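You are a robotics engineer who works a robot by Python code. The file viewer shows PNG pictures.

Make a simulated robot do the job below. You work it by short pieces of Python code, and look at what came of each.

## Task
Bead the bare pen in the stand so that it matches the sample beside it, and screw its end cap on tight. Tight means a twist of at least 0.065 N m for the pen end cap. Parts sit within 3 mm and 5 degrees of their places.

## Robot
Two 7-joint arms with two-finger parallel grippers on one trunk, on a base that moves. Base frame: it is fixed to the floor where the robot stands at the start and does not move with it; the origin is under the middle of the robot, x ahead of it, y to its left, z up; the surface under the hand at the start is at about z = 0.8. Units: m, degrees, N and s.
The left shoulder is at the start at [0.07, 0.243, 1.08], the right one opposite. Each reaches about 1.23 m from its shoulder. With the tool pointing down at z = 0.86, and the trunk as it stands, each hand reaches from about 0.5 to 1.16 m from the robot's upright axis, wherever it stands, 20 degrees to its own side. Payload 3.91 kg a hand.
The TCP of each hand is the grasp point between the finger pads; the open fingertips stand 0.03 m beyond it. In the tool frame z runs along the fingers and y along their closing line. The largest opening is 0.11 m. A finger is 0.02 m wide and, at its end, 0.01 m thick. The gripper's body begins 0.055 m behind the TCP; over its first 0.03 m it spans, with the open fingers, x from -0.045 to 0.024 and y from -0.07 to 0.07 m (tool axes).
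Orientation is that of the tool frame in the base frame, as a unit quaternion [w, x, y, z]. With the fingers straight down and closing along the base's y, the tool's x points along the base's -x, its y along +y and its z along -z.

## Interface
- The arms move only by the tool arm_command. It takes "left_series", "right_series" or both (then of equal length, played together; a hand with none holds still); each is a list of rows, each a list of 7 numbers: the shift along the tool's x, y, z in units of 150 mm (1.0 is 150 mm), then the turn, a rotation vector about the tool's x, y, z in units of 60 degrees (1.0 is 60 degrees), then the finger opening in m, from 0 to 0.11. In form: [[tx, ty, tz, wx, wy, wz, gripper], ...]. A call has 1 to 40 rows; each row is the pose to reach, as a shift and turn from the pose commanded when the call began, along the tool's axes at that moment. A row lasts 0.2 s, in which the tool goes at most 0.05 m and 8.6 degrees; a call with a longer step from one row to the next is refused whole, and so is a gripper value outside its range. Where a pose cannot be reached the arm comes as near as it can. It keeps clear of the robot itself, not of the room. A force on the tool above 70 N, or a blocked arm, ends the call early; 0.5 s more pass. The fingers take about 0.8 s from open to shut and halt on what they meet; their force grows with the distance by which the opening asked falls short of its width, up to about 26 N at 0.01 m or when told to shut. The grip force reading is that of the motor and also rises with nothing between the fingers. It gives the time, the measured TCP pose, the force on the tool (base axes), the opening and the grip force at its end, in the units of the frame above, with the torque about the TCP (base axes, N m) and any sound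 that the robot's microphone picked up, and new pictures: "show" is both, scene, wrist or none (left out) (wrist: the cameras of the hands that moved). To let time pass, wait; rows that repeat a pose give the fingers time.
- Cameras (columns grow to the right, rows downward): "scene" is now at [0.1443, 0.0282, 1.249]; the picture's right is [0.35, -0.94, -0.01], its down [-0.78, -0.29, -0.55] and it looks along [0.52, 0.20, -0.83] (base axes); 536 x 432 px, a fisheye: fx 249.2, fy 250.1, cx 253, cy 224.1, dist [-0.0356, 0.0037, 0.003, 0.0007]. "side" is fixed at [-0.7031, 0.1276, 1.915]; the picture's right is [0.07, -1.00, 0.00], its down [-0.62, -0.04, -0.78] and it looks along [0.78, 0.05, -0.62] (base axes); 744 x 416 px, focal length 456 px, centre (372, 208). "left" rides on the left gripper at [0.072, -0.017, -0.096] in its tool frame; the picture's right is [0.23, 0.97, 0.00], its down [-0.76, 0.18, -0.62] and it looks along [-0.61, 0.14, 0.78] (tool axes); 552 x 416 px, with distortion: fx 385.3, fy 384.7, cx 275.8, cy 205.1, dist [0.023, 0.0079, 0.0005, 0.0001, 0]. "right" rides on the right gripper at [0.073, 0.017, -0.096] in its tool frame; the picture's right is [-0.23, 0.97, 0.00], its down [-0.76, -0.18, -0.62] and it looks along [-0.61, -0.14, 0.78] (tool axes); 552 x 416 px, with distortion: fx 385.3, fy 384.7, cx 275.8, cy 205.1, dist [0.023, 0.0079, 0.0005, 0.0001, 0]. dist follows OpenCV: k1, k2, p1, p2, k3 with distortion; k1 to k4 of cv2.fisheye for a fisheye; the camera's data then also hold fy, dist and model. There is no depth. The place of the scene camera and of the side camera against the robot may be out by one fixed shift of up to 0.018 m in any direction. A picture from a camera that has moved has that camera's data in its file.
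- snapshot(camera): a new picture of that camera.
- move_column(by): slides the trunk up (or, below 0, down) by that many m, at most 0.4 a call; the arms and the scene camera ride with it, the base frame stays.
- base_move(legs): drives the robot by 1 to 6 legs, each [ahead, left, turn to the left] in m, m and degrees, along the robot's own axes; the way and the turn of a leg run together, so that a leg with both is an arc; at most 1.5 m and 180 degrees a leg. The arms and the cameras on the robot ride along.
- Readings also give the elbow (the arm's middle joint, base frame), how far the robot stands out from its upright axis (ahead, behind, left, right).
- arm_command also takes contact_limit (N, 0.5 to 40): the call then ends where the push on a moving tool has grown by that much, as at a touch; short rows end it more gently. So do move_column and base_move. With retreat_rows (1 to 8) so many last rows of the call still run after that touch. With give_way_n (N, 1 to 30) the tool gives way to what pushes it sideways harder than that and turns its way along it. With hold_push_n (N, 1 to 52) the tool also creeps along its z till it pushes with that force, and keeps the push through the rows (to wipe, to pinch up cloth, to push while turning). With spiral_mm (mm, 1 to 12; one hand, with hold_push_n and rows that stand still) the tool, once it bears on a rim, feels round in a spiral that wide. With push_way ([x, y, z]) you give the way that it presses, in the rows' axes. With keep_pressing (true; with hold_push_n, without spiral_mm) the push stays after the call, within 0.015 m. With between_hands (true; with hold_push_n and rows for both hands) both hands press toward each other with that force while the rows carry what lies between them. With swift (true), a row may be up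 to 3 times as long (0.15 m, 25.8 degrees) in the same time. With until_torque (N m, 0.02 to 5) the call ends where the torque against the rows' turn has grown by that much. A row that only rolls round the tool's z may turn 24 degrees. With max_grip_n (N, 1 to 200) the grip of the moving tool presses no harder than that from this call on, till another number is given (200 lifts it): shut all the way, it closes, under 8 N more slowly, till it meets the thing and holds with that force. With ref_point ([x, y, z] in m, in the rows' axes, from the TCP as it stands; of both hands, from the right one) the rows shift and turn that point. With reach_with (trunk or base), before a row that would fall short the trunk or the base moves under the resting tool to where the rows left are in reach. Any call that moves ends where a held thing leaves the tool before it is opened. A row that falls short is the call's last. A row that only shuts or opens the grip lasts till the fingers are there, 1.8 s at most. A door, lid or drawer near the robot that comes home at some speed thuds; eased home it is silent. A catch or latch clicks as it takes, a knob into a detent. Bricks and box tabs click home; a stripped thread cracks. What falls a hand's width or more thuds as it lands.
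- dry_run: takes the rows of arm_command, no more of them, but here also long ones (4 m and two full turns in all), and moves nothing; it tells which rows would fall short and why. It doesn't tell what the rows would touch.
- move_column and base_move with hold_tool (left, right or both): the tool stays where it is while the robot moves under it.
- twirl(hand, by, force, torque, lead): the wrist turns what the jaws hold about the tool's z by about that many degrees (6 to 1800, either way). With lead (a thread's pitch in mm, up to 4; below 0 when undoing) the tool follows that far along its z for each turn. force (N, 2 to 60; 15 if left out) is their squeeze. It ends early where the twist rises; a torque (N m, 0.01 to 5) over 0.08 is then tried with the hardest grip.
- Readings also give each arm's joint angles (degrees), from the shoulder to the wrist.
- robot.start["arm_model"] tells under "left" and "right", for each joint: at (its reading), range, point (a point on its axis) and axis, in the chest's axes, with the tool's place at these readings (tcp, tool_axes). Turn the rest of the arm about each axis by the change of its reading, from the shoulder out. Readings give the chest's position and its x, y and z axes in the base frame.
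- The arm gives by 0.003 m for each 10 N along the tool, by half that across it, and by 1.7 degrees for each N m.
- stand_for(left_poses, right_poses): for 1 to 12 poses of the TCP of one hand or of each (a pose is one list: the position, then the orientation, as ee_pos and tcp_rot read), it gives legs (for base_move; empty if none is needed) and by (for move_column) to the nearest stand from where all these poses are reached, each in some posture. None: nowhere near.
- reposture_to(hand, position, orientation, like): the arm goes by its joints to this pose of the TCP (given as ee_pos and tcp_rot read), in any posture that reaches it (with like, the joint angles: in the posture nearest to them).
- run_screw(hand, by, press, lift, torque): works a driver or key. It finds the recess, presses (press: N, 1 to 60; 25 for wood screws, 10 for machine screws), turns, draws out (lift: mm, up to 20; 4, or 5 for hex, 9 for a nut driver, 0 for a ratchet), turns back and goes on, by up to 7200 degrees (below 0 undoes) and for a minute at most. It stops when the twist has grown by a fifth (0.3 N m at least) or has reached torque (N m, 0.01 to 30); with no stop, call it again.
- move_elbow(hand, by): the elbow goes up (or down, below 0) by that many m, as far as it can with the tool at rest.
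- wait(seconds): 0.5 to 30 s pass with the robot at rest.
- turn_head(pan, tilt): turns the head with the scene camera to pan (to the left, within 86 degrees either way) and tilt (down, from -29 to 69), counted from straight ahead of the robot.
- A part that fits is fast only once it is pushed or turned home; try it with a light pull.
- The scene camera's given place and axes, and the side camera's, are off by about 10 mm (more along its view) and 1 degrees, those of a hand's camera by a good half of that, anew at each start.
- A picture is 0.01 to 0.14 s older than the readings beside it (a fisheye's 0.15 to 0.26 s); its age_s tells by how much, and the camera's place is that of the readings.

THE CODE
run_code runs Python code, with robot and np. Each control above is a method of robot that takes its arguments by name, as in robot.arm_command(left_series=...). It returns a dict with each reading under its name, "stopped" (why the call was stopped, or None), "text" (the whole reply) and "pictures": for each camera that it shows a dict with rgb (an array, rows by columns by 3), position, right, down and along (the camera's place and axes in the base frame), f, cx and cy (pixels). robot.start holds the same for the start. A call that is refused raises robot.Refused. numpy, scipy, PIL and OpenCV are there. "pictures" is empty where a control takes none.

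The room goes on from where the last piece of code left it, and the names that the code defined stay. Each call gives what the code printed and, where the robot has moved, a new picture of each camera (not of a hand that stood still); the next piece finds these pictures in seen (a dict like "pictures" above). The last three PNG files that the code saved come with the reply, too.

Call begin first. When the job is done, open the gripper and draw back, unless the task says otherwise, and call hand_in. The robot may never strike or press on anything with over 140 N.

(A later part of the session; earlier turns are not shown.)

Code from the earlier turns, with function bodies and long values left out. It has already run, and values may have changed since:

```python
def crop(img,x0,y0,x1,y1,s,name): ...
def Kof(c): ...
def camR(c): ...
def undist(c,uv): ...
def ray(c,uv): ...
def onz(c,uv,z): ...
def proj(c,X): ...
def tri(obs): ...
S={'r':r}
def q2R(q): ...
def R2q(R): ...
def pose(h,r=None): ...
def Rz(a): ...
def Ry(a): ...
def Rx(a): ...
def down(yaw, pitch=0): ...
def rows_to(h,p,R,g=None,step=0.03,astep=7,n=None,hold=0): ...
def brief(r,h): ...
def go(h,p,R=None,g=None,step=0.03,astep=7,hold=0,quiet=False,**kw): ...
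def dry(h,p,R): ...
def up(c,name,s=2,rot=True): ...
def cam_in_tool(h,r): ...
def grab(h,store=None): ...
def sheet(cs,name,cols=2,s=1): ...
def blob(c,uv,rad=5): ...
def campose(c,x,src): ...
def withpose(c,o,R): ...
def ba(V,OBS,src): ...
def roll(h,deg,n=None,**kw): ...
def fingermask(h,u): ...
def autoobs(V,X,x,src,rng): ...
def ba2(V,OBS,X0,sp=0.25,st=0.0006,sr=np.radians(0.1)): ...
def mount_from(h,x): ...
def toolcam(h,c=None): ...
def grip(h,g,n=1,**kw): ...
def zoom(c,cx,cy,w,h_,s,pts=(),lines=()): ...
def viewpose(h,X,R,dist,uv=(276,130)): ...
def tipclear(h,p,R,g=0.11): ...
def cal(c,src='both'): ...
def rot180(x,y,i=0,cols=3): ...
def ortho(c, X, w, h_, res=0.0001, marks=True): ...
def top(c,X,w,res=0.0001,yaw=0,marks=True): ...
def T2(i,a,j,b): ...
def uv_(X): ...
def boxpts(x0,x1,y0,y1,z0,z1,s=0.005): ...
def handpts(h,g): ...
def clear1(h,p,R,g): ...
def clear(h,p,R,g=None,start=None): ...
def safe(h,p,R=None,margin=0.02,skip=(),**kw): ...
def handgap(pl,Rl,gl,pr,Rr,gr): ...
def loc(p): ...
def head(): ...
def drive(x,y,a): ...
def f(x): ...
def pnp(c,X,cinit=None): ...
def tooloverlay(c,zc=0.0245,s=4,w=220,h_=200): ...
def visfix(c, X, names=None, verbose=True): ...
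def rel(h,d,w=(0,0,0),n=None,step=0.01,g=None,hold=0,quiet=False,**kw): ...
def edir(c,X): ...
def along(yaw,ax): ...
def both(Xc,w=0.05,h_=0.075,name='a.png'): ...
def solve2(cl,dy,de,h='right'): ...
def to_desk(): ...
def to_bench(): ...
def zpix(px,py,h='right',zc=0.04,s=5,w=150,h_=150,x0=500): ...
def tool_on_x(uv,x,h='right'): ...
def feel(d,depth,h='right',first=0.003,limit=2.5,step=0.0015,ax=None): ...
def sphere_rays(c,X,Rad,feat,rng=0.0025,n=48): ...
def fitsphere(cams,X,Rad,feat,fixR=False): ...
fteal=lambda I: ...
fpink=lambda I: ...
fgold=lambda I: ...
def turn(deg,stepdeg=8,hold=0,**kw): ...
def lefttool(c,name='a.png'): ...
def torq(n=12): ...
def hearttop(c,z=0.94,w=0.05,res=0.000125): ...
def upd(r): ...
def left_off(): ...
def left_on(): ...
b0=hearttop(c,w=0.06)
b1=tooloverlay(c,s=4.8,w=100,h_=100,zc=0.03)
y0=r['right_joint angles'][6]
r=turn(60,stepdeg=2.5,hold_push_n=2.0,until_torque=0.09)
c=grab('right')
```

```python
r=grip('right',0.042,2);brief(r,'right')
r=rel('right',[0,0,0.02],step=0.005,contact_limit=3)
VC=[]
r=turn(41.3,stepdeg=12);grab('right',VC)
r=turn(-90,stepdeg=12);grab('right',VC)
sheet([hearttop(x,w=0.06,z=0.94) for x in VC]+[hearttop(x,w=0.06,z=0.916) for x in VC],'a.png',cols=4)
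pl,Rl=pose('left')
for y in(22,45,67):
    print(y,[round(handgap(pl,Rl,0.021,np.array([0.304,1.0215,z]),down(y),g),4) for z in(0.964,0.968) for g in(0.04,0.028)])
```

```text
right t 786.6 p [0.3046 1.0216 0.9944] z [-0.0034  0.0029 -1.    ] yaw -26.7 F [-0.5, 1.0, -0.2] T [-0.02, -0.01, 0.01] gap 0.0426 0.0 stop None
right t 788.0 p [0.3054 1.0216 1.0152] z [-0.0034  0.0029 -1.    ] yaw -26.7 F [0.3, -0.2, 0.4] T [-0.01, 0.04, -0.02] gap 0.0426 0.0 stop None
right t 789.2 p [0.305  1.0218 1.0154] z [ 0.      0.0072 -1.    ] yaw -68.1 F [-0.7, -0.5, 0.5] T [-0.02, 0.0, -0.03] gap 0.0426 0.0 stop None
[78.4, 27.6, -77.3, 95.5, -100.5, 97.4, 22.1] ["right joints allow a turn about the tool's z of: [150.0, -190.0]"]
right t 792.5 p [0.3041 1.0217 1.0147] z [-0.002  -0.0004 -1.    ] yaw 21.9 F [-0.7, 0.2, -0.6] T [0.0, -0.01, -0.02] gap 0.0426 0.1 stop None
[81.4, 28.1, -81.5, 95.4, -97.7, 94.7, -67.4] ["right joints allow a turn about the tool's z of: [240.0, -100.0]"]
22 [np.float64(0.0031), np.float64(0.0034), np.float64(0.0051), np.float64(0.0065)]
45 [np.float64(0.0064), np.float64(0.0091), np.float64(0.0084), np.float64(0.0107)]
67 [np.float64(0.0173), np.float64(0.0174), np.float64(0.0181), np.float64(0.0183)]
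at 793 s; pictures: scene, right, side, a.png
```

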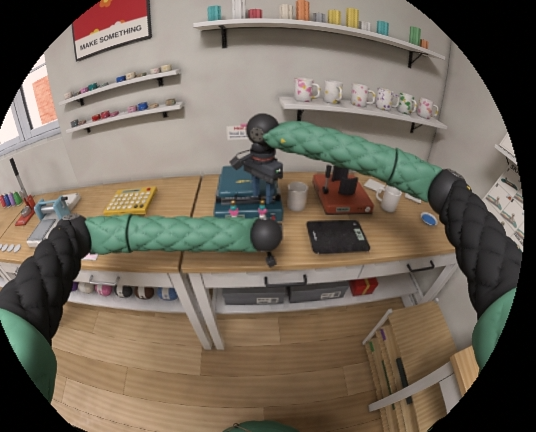

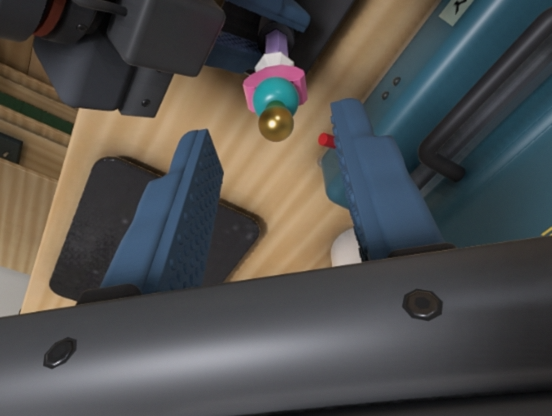

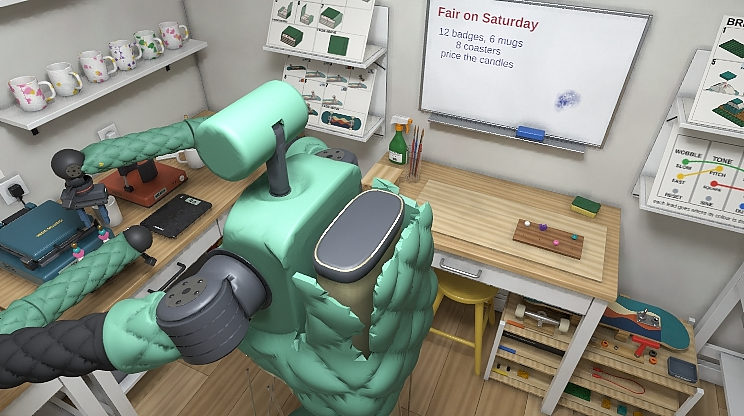

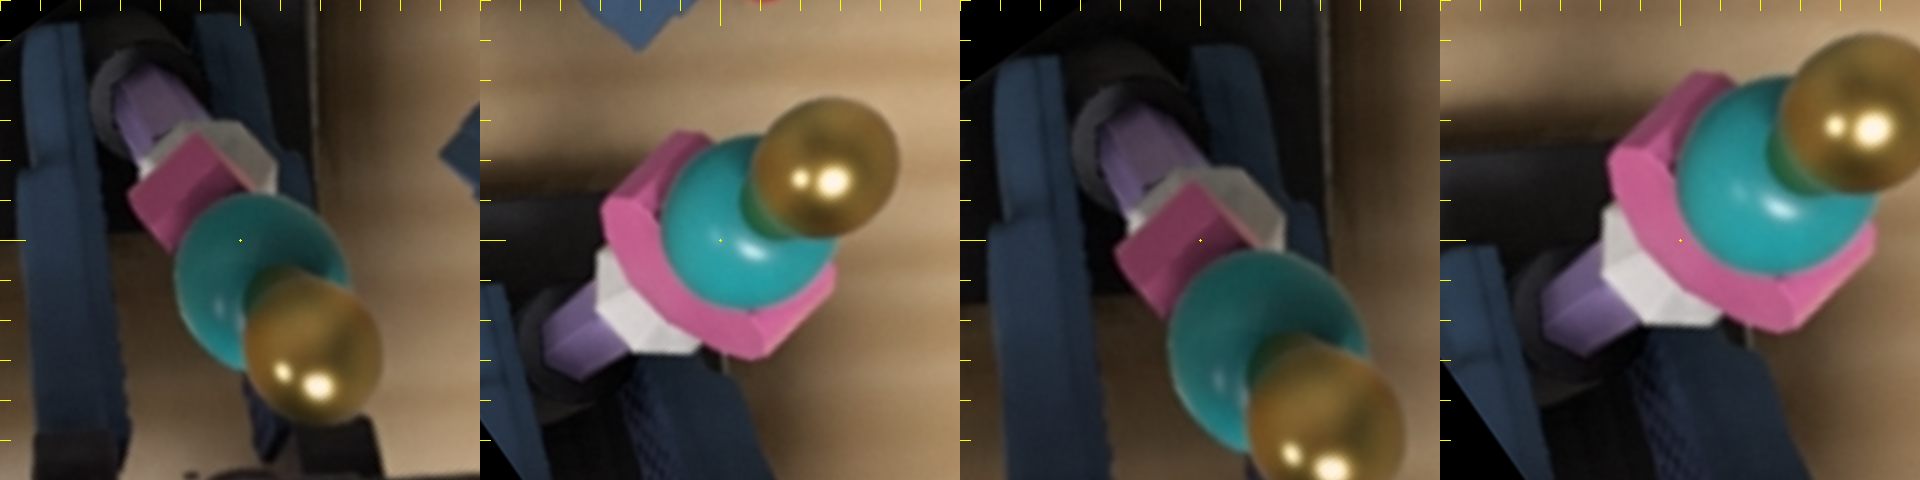

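```python
r=rel('right',[-0.0005,0.0004,-0.0185],step=0.005,contact_limit=3,g=0.03)
c=grab('right');b0=hearttop(c,w=0.06);b1=tooloverlay(c,s=4.8,w=100,h_=100,zc=0.03)
r=grip('right',0.0,1,max_grip_n=10)
r=grip('right',0.0,2,max_grip_n=200);brief(r,'right')
y0=r['right_joint angles'][6]
r=turn(70,stepdeg=5,hold_push_n=2.0,until_torque=0.11)
print(r['right_joint angles'][6]-y0,r['left_ft_torque'])
T1,L1=torq(6)
c=grab('right');sheet([b0,b1,hearttop(c,w=0.06),tooloverlay(c,s=4.8,w=100,h_=100,zc=0.03)],'a.png',cols=4)
```

```text
right t 794.1 p [0.3048 1.0216 0.9958] z [-0.002  -0.0004 -1.    ] yaw 21.8 F [-0.2, 0.1, 0.1] T [-0.01, 0.01, 0.0] gap 0.0302 0.0 stop None
right t 796.8 p [0.3052 1.0222 0.9968] z [-0.0047  0.0032 -1.    ] yaw 21.9 F [-0.2, 0.0, 1.7] T [0.03, 0.04, -0.01] gap 0.0118 24.5 stop None
right t 802.0 p [0.3049 1.0222 0.9964] z [-0.0018  0.0008 -1.    ] yaw -47.9 F [0.8, -0.6, 1.2] T [-0.04, 0.01, 0.09] gap 0.0124 25.5 stop None
[77.9, 27.6, -78.7, 95.0, -100.9, 96.2, 1.6] ["right joints allow a turn about the tool's z of: [180.0, -170.0]"]
69.3 [-0.02, 0.01, -0.09]
right T [-0.01    0.0117  0.045 ] +- 0.010206207261596576 [0.07 0.05 0.02 0.08 0.04 0.01] left T [ 0.      0.0183 -0.05  ] F [-0.53, -0.88, 1.74]
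at 806 s; pictures: scene, right, side, a.png
```

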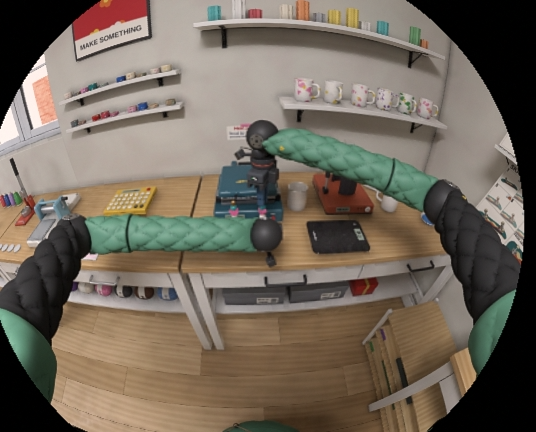

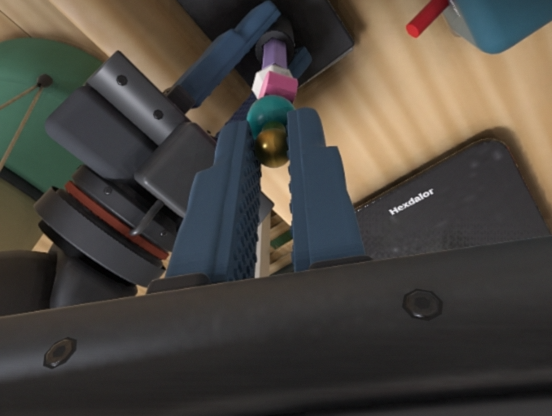

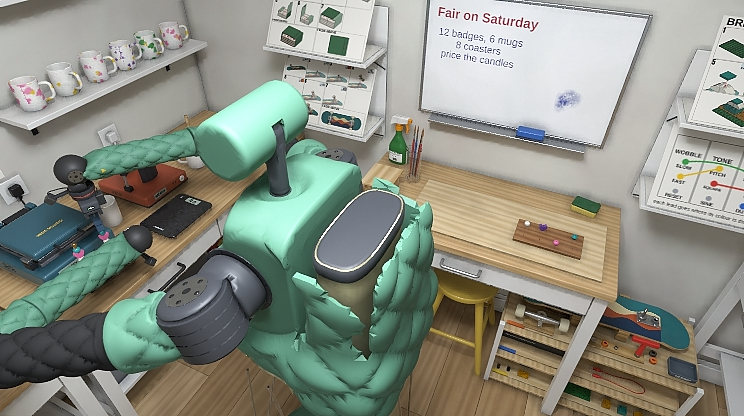

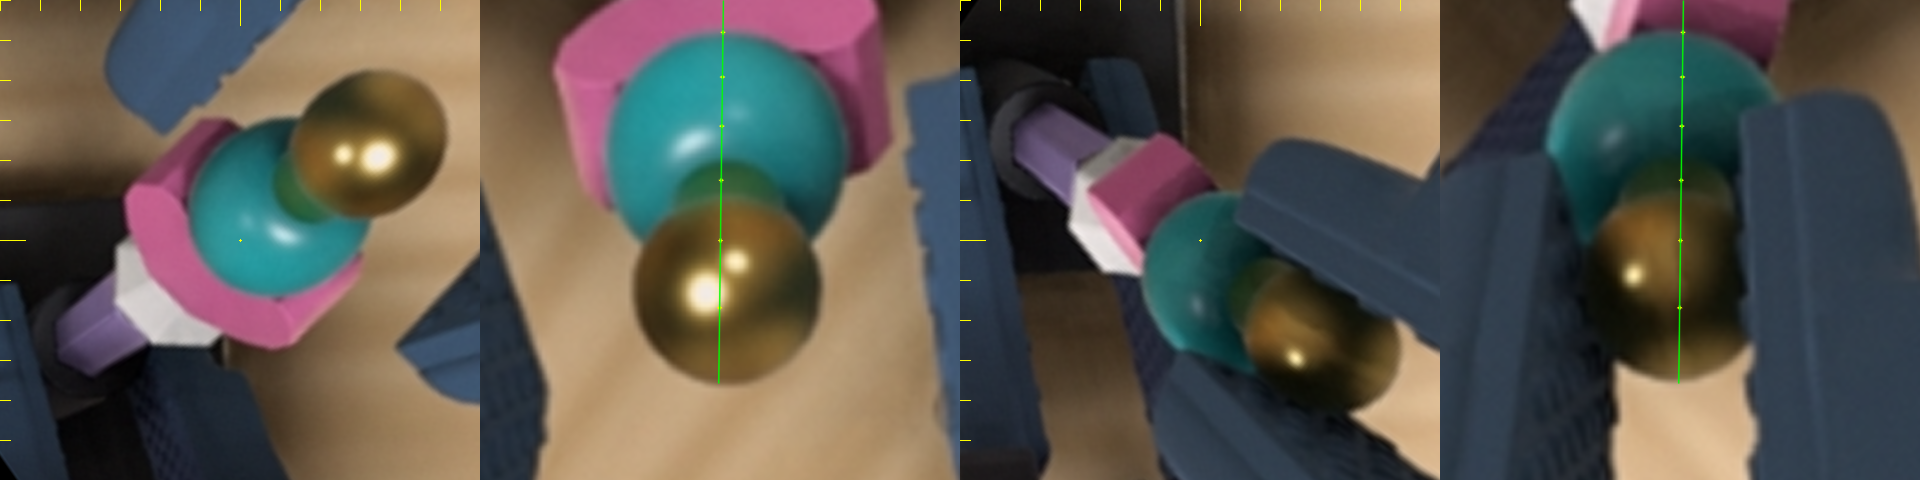

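```python
TT=[];ims=[hearttop(c,w=0.06)]
for k in range(10):
    rows=[[0,0,0,0,0,5*(i+1)/60,0.0] for i in range(3)]
    r=upd(robot.arm_command(right_series=rows,until_torque=0.11))
    TT.append((r['right_ft_torque'][2],r['left_ft_torque'][2],r['right_ft_force'][2],r['right_finger_gap']))
    if r['stopped']: break
    if k in(4,): ims.append(hearttop(grab('right'),w=0.06))
TT=np.array(TT);print(TT,TT.mean(0));brief(r,'right');print(r['right_joint angles'])
c=grab('right');ims+=[hearttop(c,w=0.06),tooloverlay(c,s=4.8,w=100,h_=100,zc=0.03)]
sheet(ims,'a.png',cols=4)
```

```text
[[ 0.06   -0.14    2.1     0.0123]
 [ 0.09   -0.04    1.8     0.0124]
 [ 0.09   -0.15    0.9     0.0122]
 [ 0.07   -0.13   -0.2     0.0126]
 [ 0.05   -0.06    1.      0.012 ]
 [ 0.1    -0.1     1.9     0.0121]
 [ 0.07   -0.07    2.1     0.0124]
 [ 0.07   -0.09    0.1     0.0123]
 [ 0.08   -0.14    4.      0.0124]
 [ 0.11   -0.13   -1.      0.0124]] [ 0.079  -0.105   1.27    0.0123]
right t 815.7 p [0.3043 1.0219 0.9953] z [-0.0033  0.0046 -1.    ] yaw 162.1 F [-0.1, 1.3, -1.0] T [0.04, 0.03, 0.11] gap 0.0124 25.5 stop None
[72.4, 26.4, -71.4, 95.2, -105.6, 101.2, 150.6]
at 816 s; pictures: scene, right, side, a.png
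```

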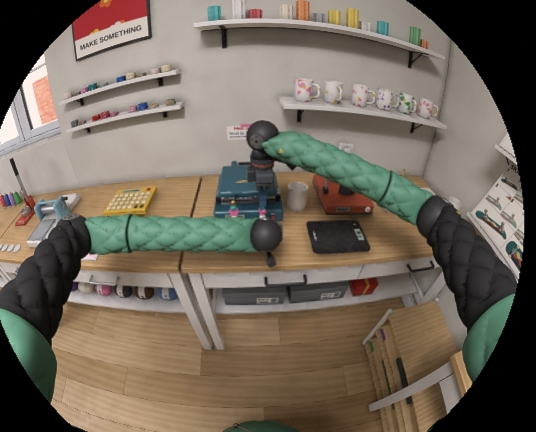

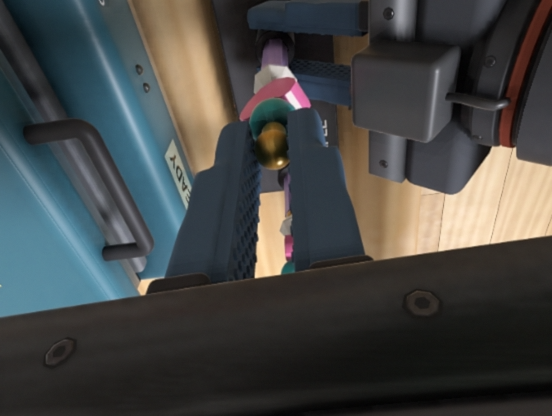

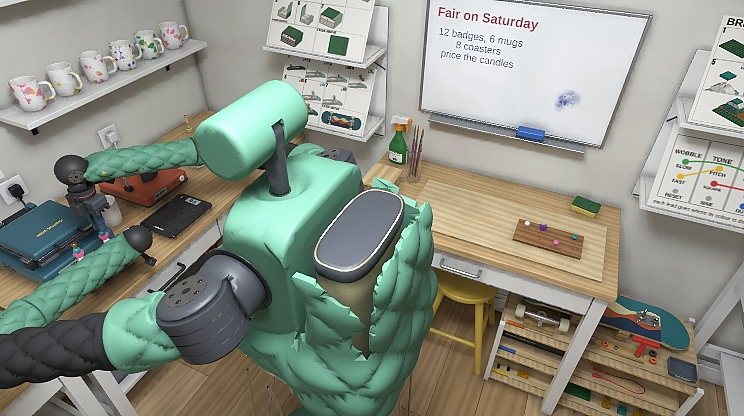

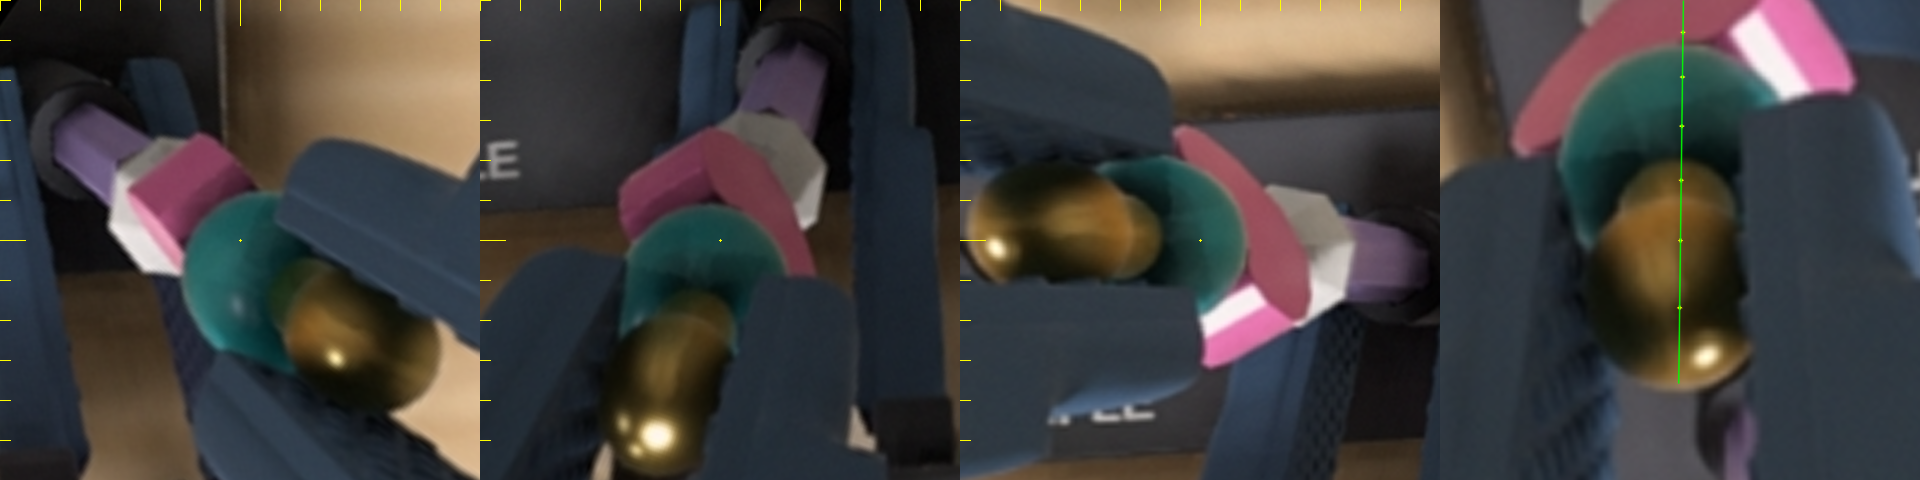

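```python
r=grip('right',0.042,2);brief(r,'right')
r=rel('right',[0,0,0.035],step=0.007,contact_limit=3)
left_off()
cl=cal(grab('left'))
r=turn(-110,stepdeg=12);VC=[];grab('right',VC)
r=turn(-90,stepdeg=12);grab('right',VC)
sheet([ortho(cl,[0.304,1.0215,0.935],0.04,0.11,0.000125),ortho(cl,[0.2205,1.058,0.935],0.04,0.11,0.000125)],'a.png',cols=2)
sheet([hearttop(x,w=0.06,z=0.94) for x in VC]+[hearttop(x,w=0.06,z=0.916) for x in VC],'b.png',cols=4)
for X_ in([0.304,1.0215,0],[0.2205,1.058,0]):
    d=np.array(X_)-cl['position'];print(np.degrees(np.arctan2(d[1],d[0])))
pl,Rl=pose('left');print([round(handgap(pl,Rl,0.11,np.array([0.304,1.0215,0.963]),down(y),0.04),3) for y in range(10,-140,-15)])
```

```text
right t 816.9 p [0.304  1.0207 0.9949] z [-0.0036  0.0026 -1.    ] yaw 162.1 F [0.3, -0.1, -0.6] T [-0.01, -0.01, 0.02] gap 0.0423 0.1 stop None
right t 818.7 p [0.3042 1.0222 1.032 ] z [-0.0036  0.0026 -1.    ] yaw 162.1 F [0.2, -0.5, 0.4] T [0.02, 0.0, 0.01] gap 0.0423 0.1 stop None
left t 819.7 p [0.299  1.0066 0.8625] z [ 0.2838  0.7093 -0.6452] yaw 68.3 F [-0.6, 0.7, -0.6] T [-0.03, 0.03, 0.01] gap 0.046 0.2 stop None
left t 823.2 p [0.2757 0.9527 0.8778] z [ 0.287   0.7087 -0.6445] yaw 68.3 F [-0.4, -0.5, -0.3] T [0.03, -0.01, -0.02] gap 0.046 0.1 stop None
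left t 825.5 p [0.2548 0.9079 0.9957] z [ 0.386   0.7222 -0.5739] yaw 61.0 F [1.1, -0.1, -0.6] T [-0.04, -0.01, 0.01] gap 0.1101 0.0 stop None
right t 828.3 p [0.3029 1.0217 1.0309] z [-0.0001  0.0028 -1.    ] yaw -87.7 F [-0.4, 0.3, -0.2] T [-0.04, 0.0, -0.02] gap 0.0423 0.1 stop None
[79.1, 27.4, -76.7, 95.3, -99.5, 98.5, 41.8] ["right joints allow a turn about the tool's z of: [130.0, -210.0]"]
right t 830.7 p [0.3047 1.0217 1.032 ] z [-0.0041  0.0039 -1.    ] yaw 2.2 F [0.1, -0.3, -0.9] T [-0.01, 0.0, 0.03] gap 0.0423 0.0 stop None
[81.8, 28.0, -80.5, 95.4, -97.3, 95.7, -47.7] ["right joints allow a turn about the tool's z of: [220.0, -120.0]"]
69.24341899886434
90.29043454308103
[np.float64(0.051), np.float64(0.05), np.float64(0.043), np.float64(0.04), np.float64(0.043), np.float64(0.042), np.float64(0.036), np.float64(0.038), np.float64(0.049), np.float64(0.05)]
at 831 s; pictures: scene, right, left, side, a.png, b.png
```

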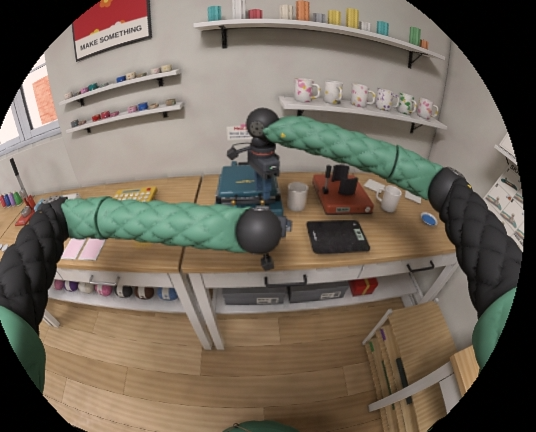

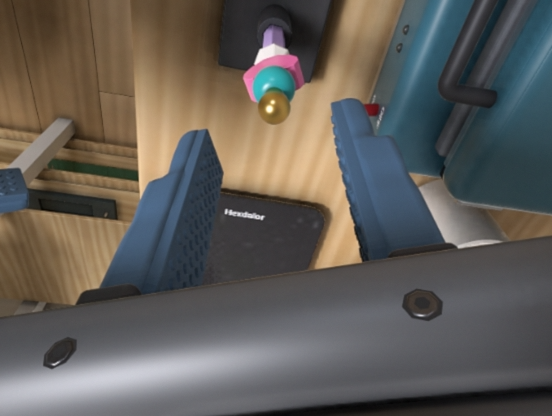

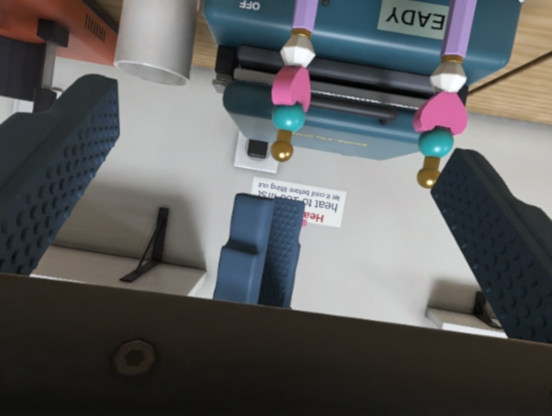

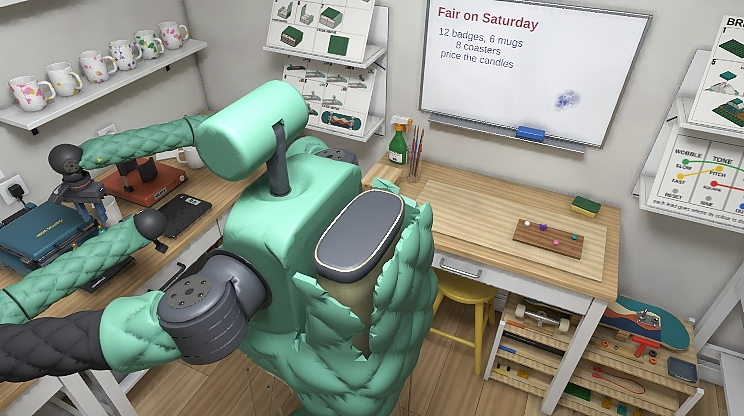

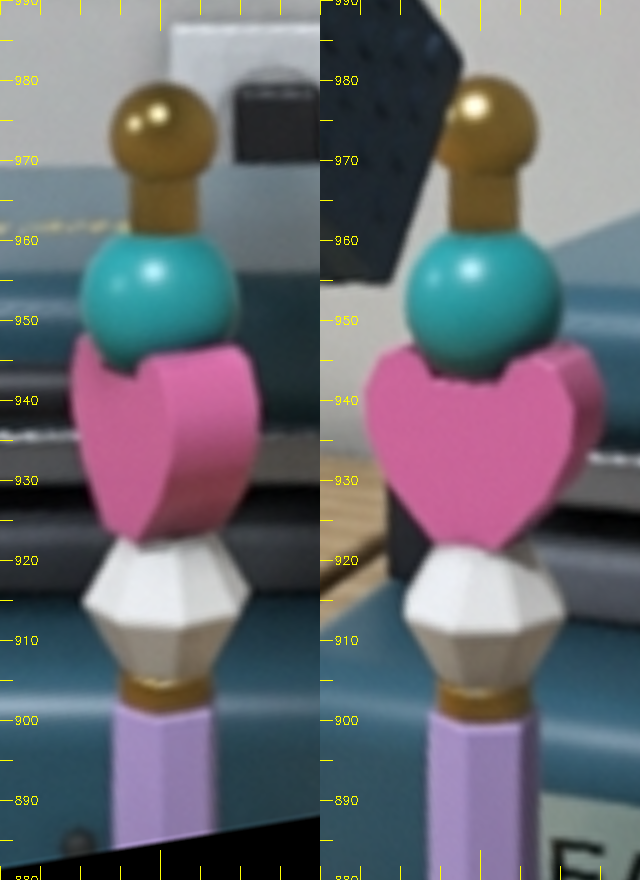

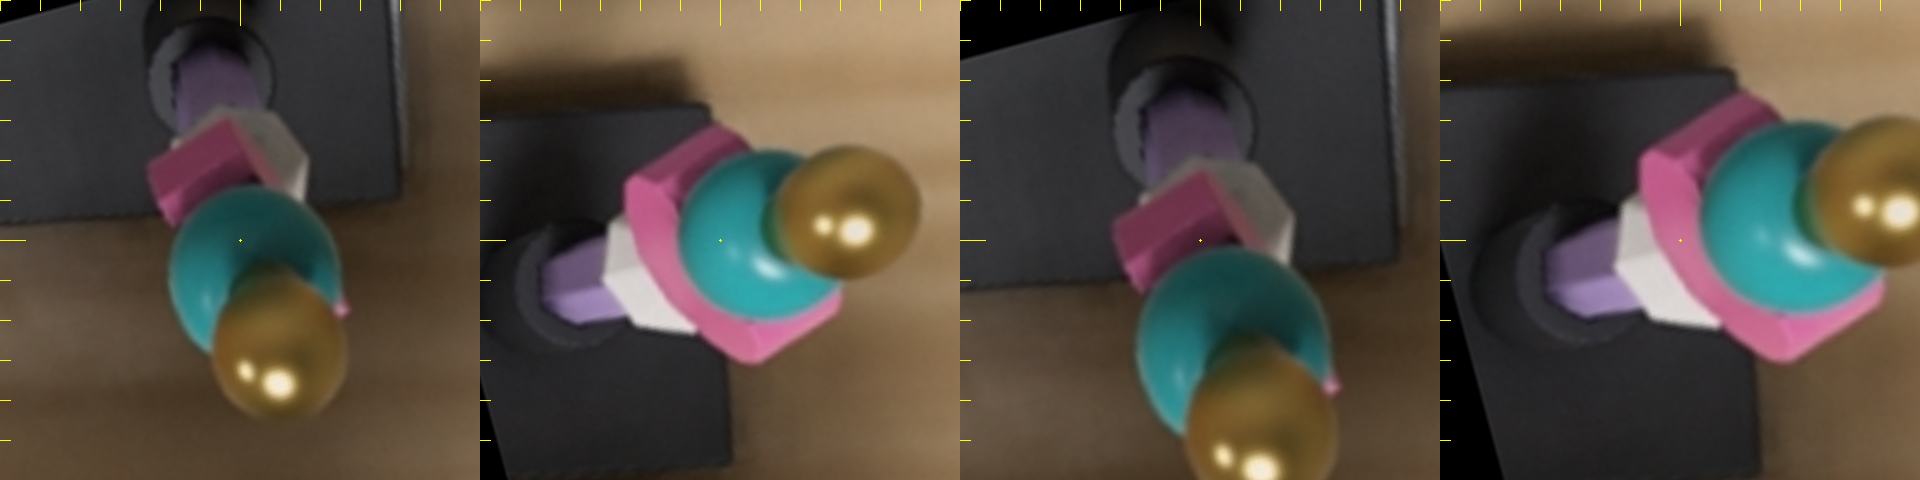

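```python
r=rel('right',[0.0,0,-0.035],w=[0,0,4.8],step=0.006,contact_limit=3)
cl,cr=both([0.304,1.0215,0.95],w=0.06,h_=0.08,name='a.png')
p,R=pose('right');print(clear('right',p-[0,0,0.034],R,0.042))
```

```text
right t 832.9 p [0.3036 1.0218 0.9945] z [-0.0023  0.0059 -1.    ] yaw 6.7 F [0.5, 0.4, 0.1] T [0.0, 0.01, -0.05] gap 0.0423 0.0 stop None
{'sample': 0.048, 'bare': 0.009, 'hot': 0.032, 'sw': 0.077}
at 834 s; pictures: scene, right, side, a.png
```

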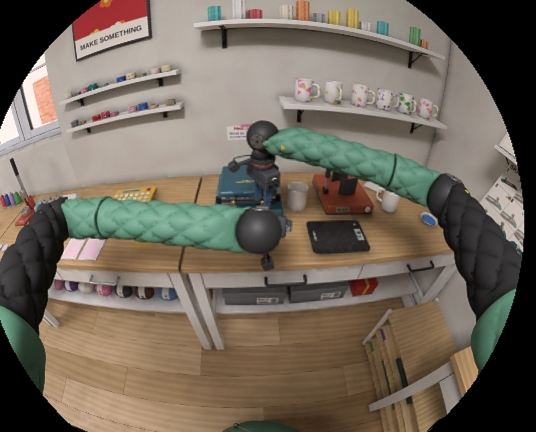

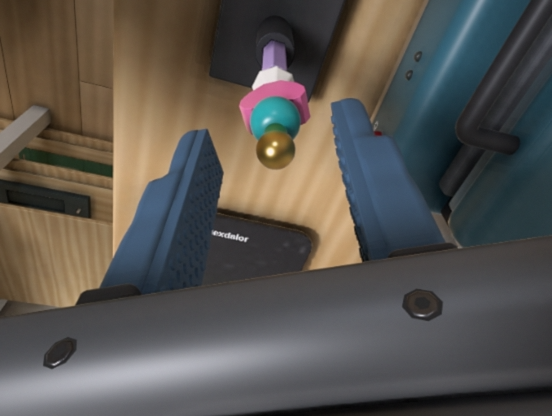

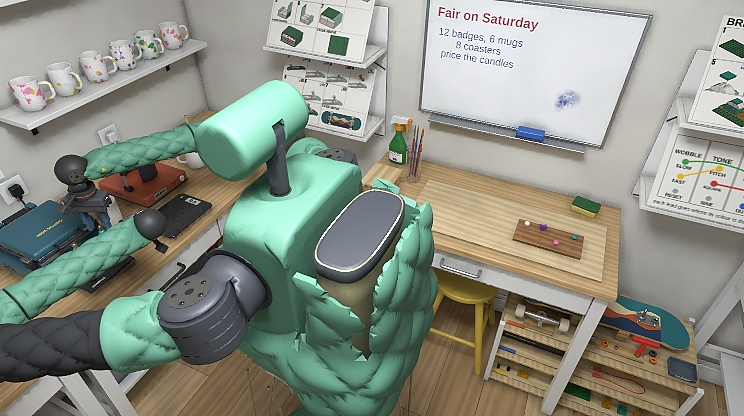

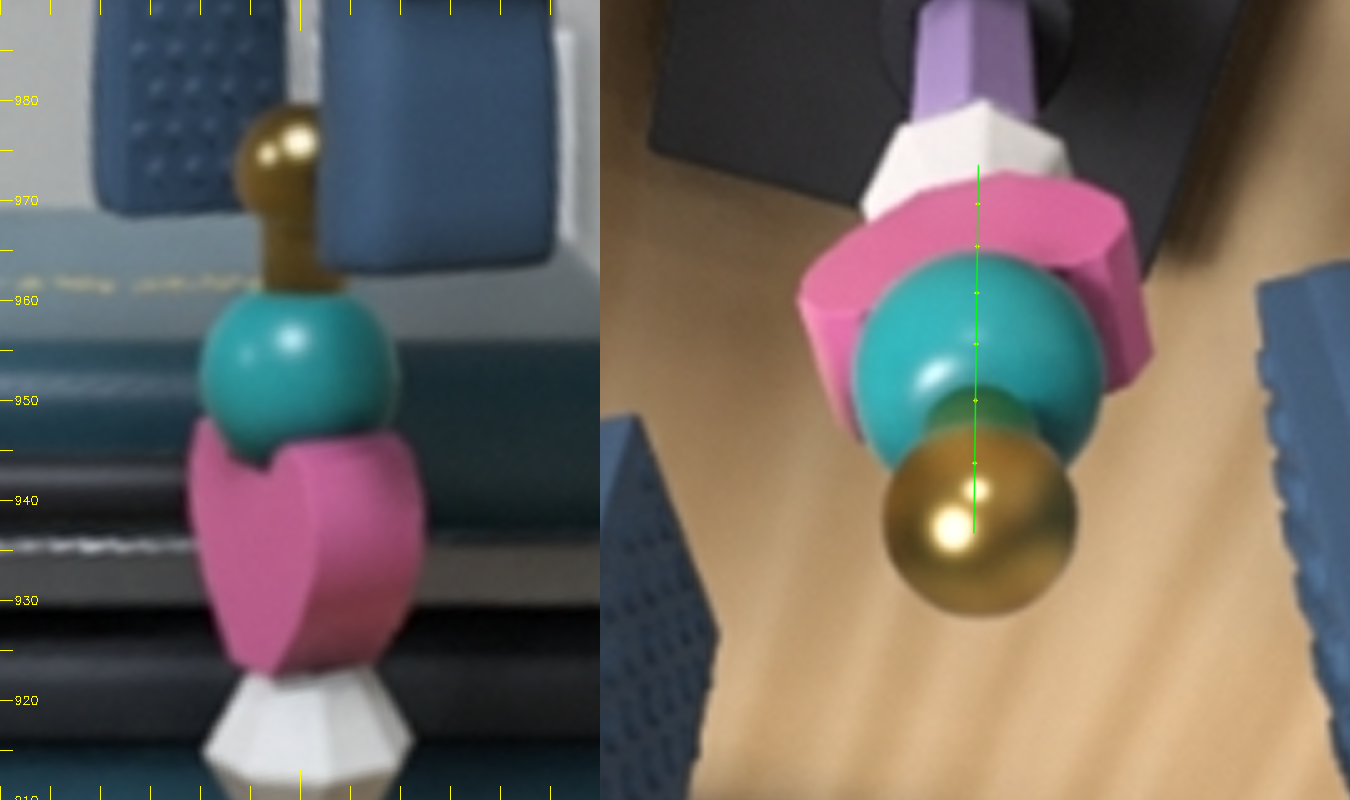

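```python
r=rel('right',[0.0,0.0003,-0.032],step=0.005,contact_limit=3)
cl0=cal(grab('left'))
r=grip('right',0.0,1,max_grip_n=14);brief(r,'right')
cl,cr=both([0.304,1.0215,0.94],w=0.06,h_=0.08,name='a.png')
r=turn(15,stepdeg=1.5,until_torque=0.09)
cl,cr=both([0.304,1.0215,0.94],w=0.06,h_=0.08,name='b.png')
sheet([ortho(x,[0.2205,1.058,0.94],0.05,0.09,0.00015) for x in(cl0,cl)],'c.png')
```

```text
right t 835.7 p [0.3045 1.0222 0.9639] z [-0.0023  0.0059 -1.    ] yaw 6.7 F [0.0, -0.9, -0.4] T [0.0, 0.02, 0.04] gap 0.0423 0.0 stop None
right t 837.4 p [0.3043 1.0218 0.964 ] z [-0.0043  0.0058 -1.    ] yaw 6.7 F [0.0, 0.3, 3.2] T [0.0, 0.03, 0.01] gap 0.0269 12.3 stop None
EXTRA {'stopped in row 8 (right hand)': 'the torque grew by the amount asked; the commanded pose is now the measured one'}
right t 841.6 p [0.3046 1.022  0.964 ] z [-0.0039  0.0021 -1.    ] yaw -2.9 F [0.5, -0.4, 2.4] T [0.0, -0.03, 0.08] gap 0.0269 12.5 stop stopped in row 8 (right hand): the torque grew by the amount asked; the commanded pose is now the measured one
[77.9, 27.9, -82.3, 94.4, -100.8, 92.3, -43.4] ["right joints allow a turn about the tool's z of: [220.0, -120.0]", 'stopped in row 8 (right hand): the torque grew by the amount asked; the commanded pose is now the measured one']
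at 843 s; pictures: scene, right, side, a.png, b.png, c.png
```

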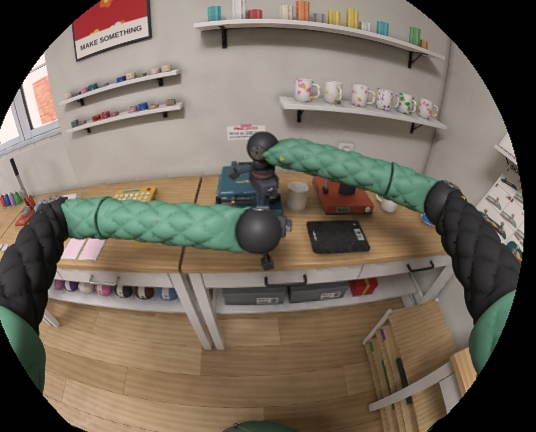

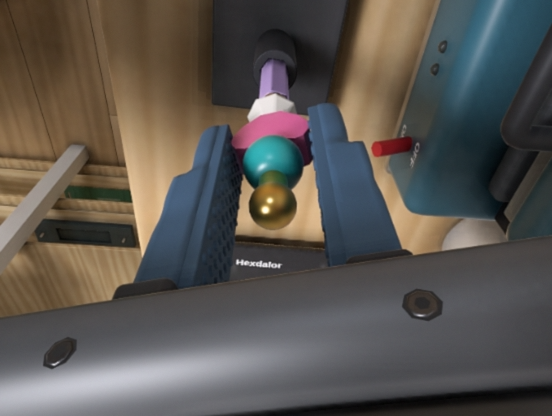

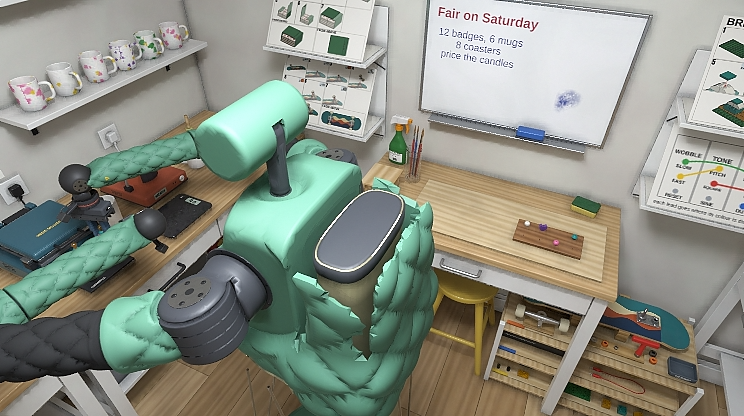

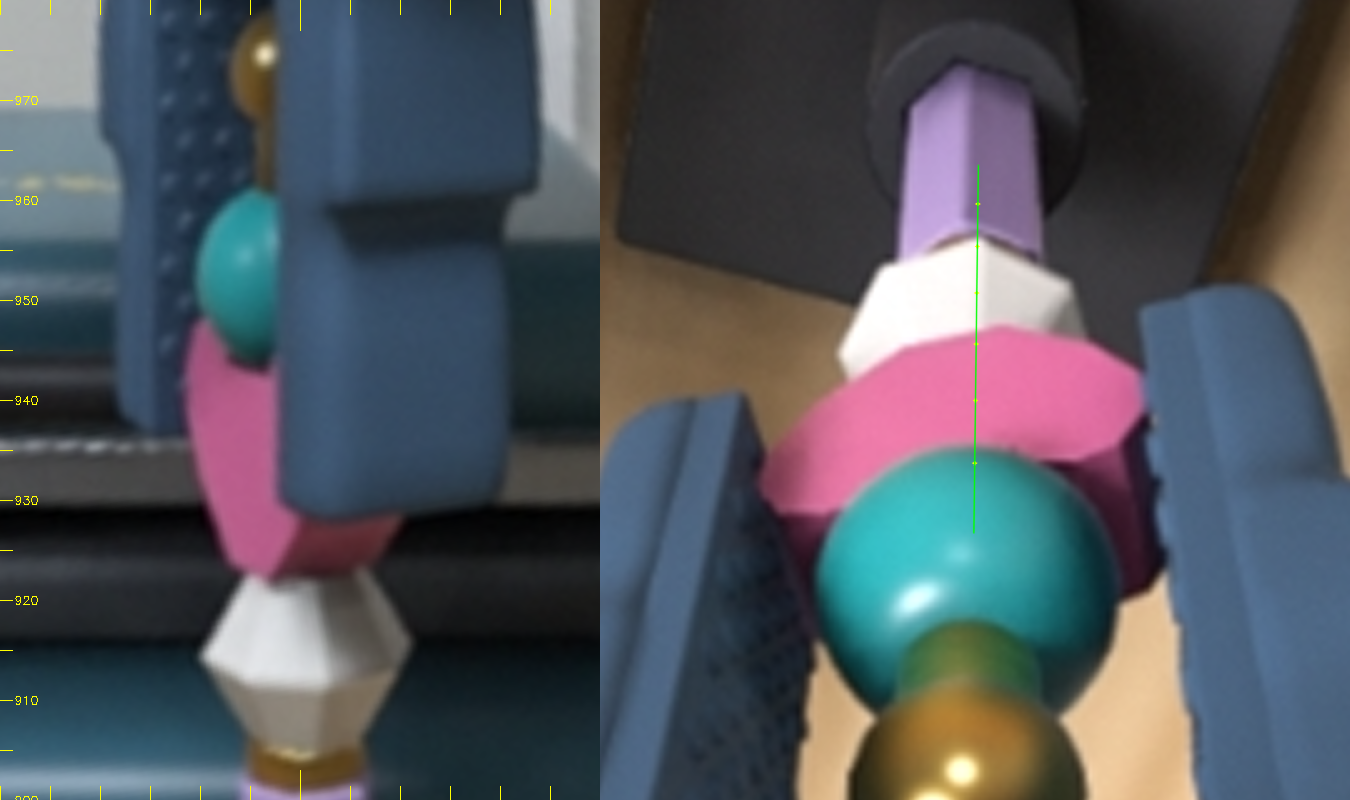

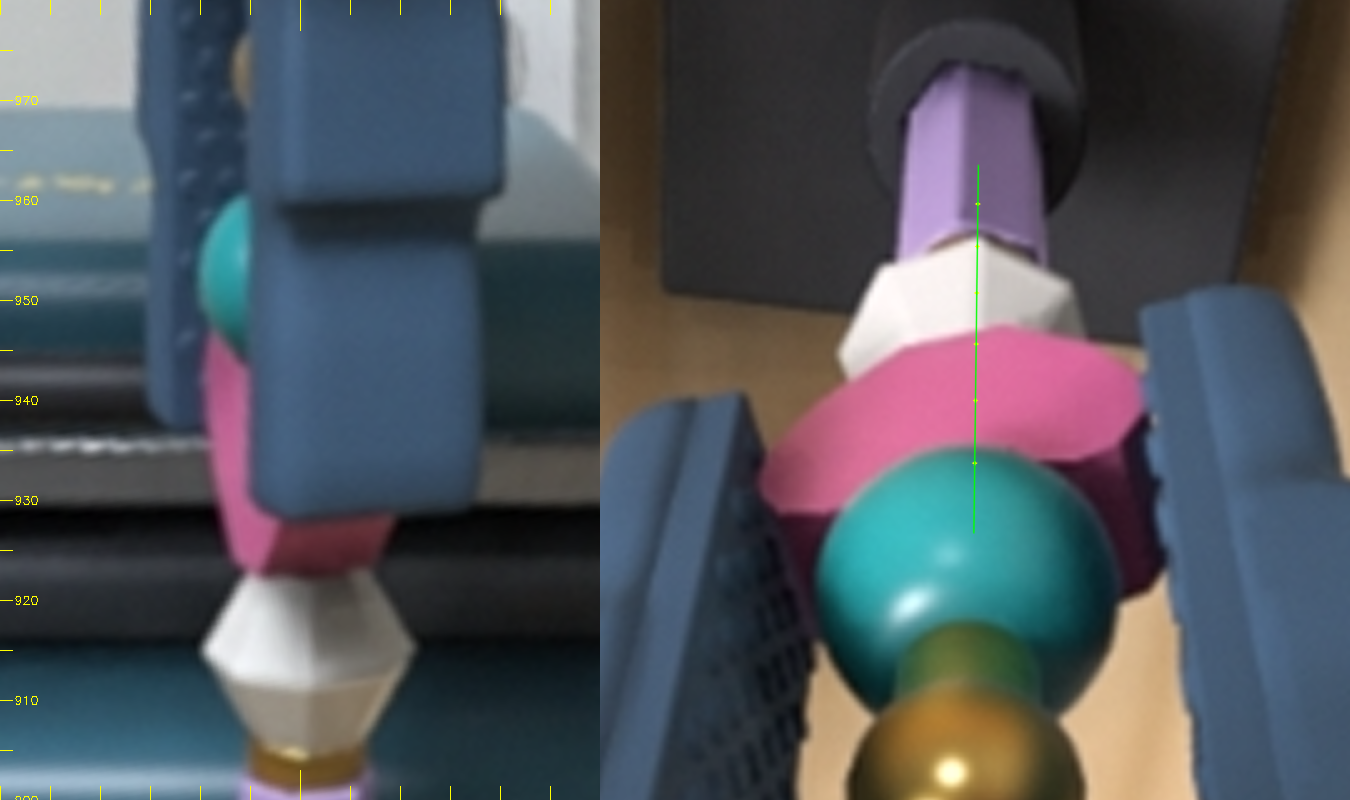

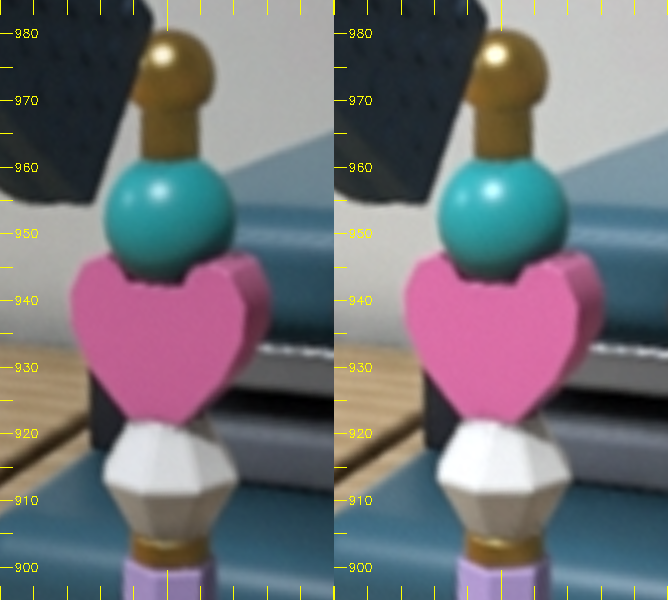

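```python
T1,L1=torq(6)
cr0=cr;cl0=cl
r=turn(9,stepdeg=1,until_torque=0.12)
T1,L1=torq(6)
cl,cr=both([0.304,1.0215,0.925],w=0.06,h_=0.08,name='b.png')
sheet([ortho(x,[0.2205,1.058,0.94],0.05,0.09,0.00015) for x in(cl0,cl)]+[ortho(x,[0.304,1.0215,0.925],0.05,0.09,0.00015) for x in(cl0,cl)],'c.png',cols=4)
```

```text
right T [ 0.01   -0.0017  0.0333] +- 0.004513354669242201 [0.04 0.05 0.04 0.02 0.03 0.02] left T [0.     0.005  0.0083] F [0.24, -0.21, 1.68]
right t 848.6 p [0.3046 1.0222 0.9642] z [-0.004   0.0004 -1.    ] yaw -11.8 F [-0.1, -0.9, -0.1] T [0.03, -0.04, 0.07] gap 0.0269 12.0 stop None
[77.6, 27.8, -81.8, 94.4, -101.1, 92.6, -34.6] ["right joints allow a turn about the tool's z of: [210.0, -130.0]"]
right T [-0.0067  0.0133  0.055 ] +- 0.007359800721939874 [0.06 0.08 0.05 0.06 0.02 0.06] left T [ 0.015  -0.0117  0.0083] F [-0.04, -0.67, -0.34]
at 853 s; pictures: scene, right, side, b.png, c.png
```

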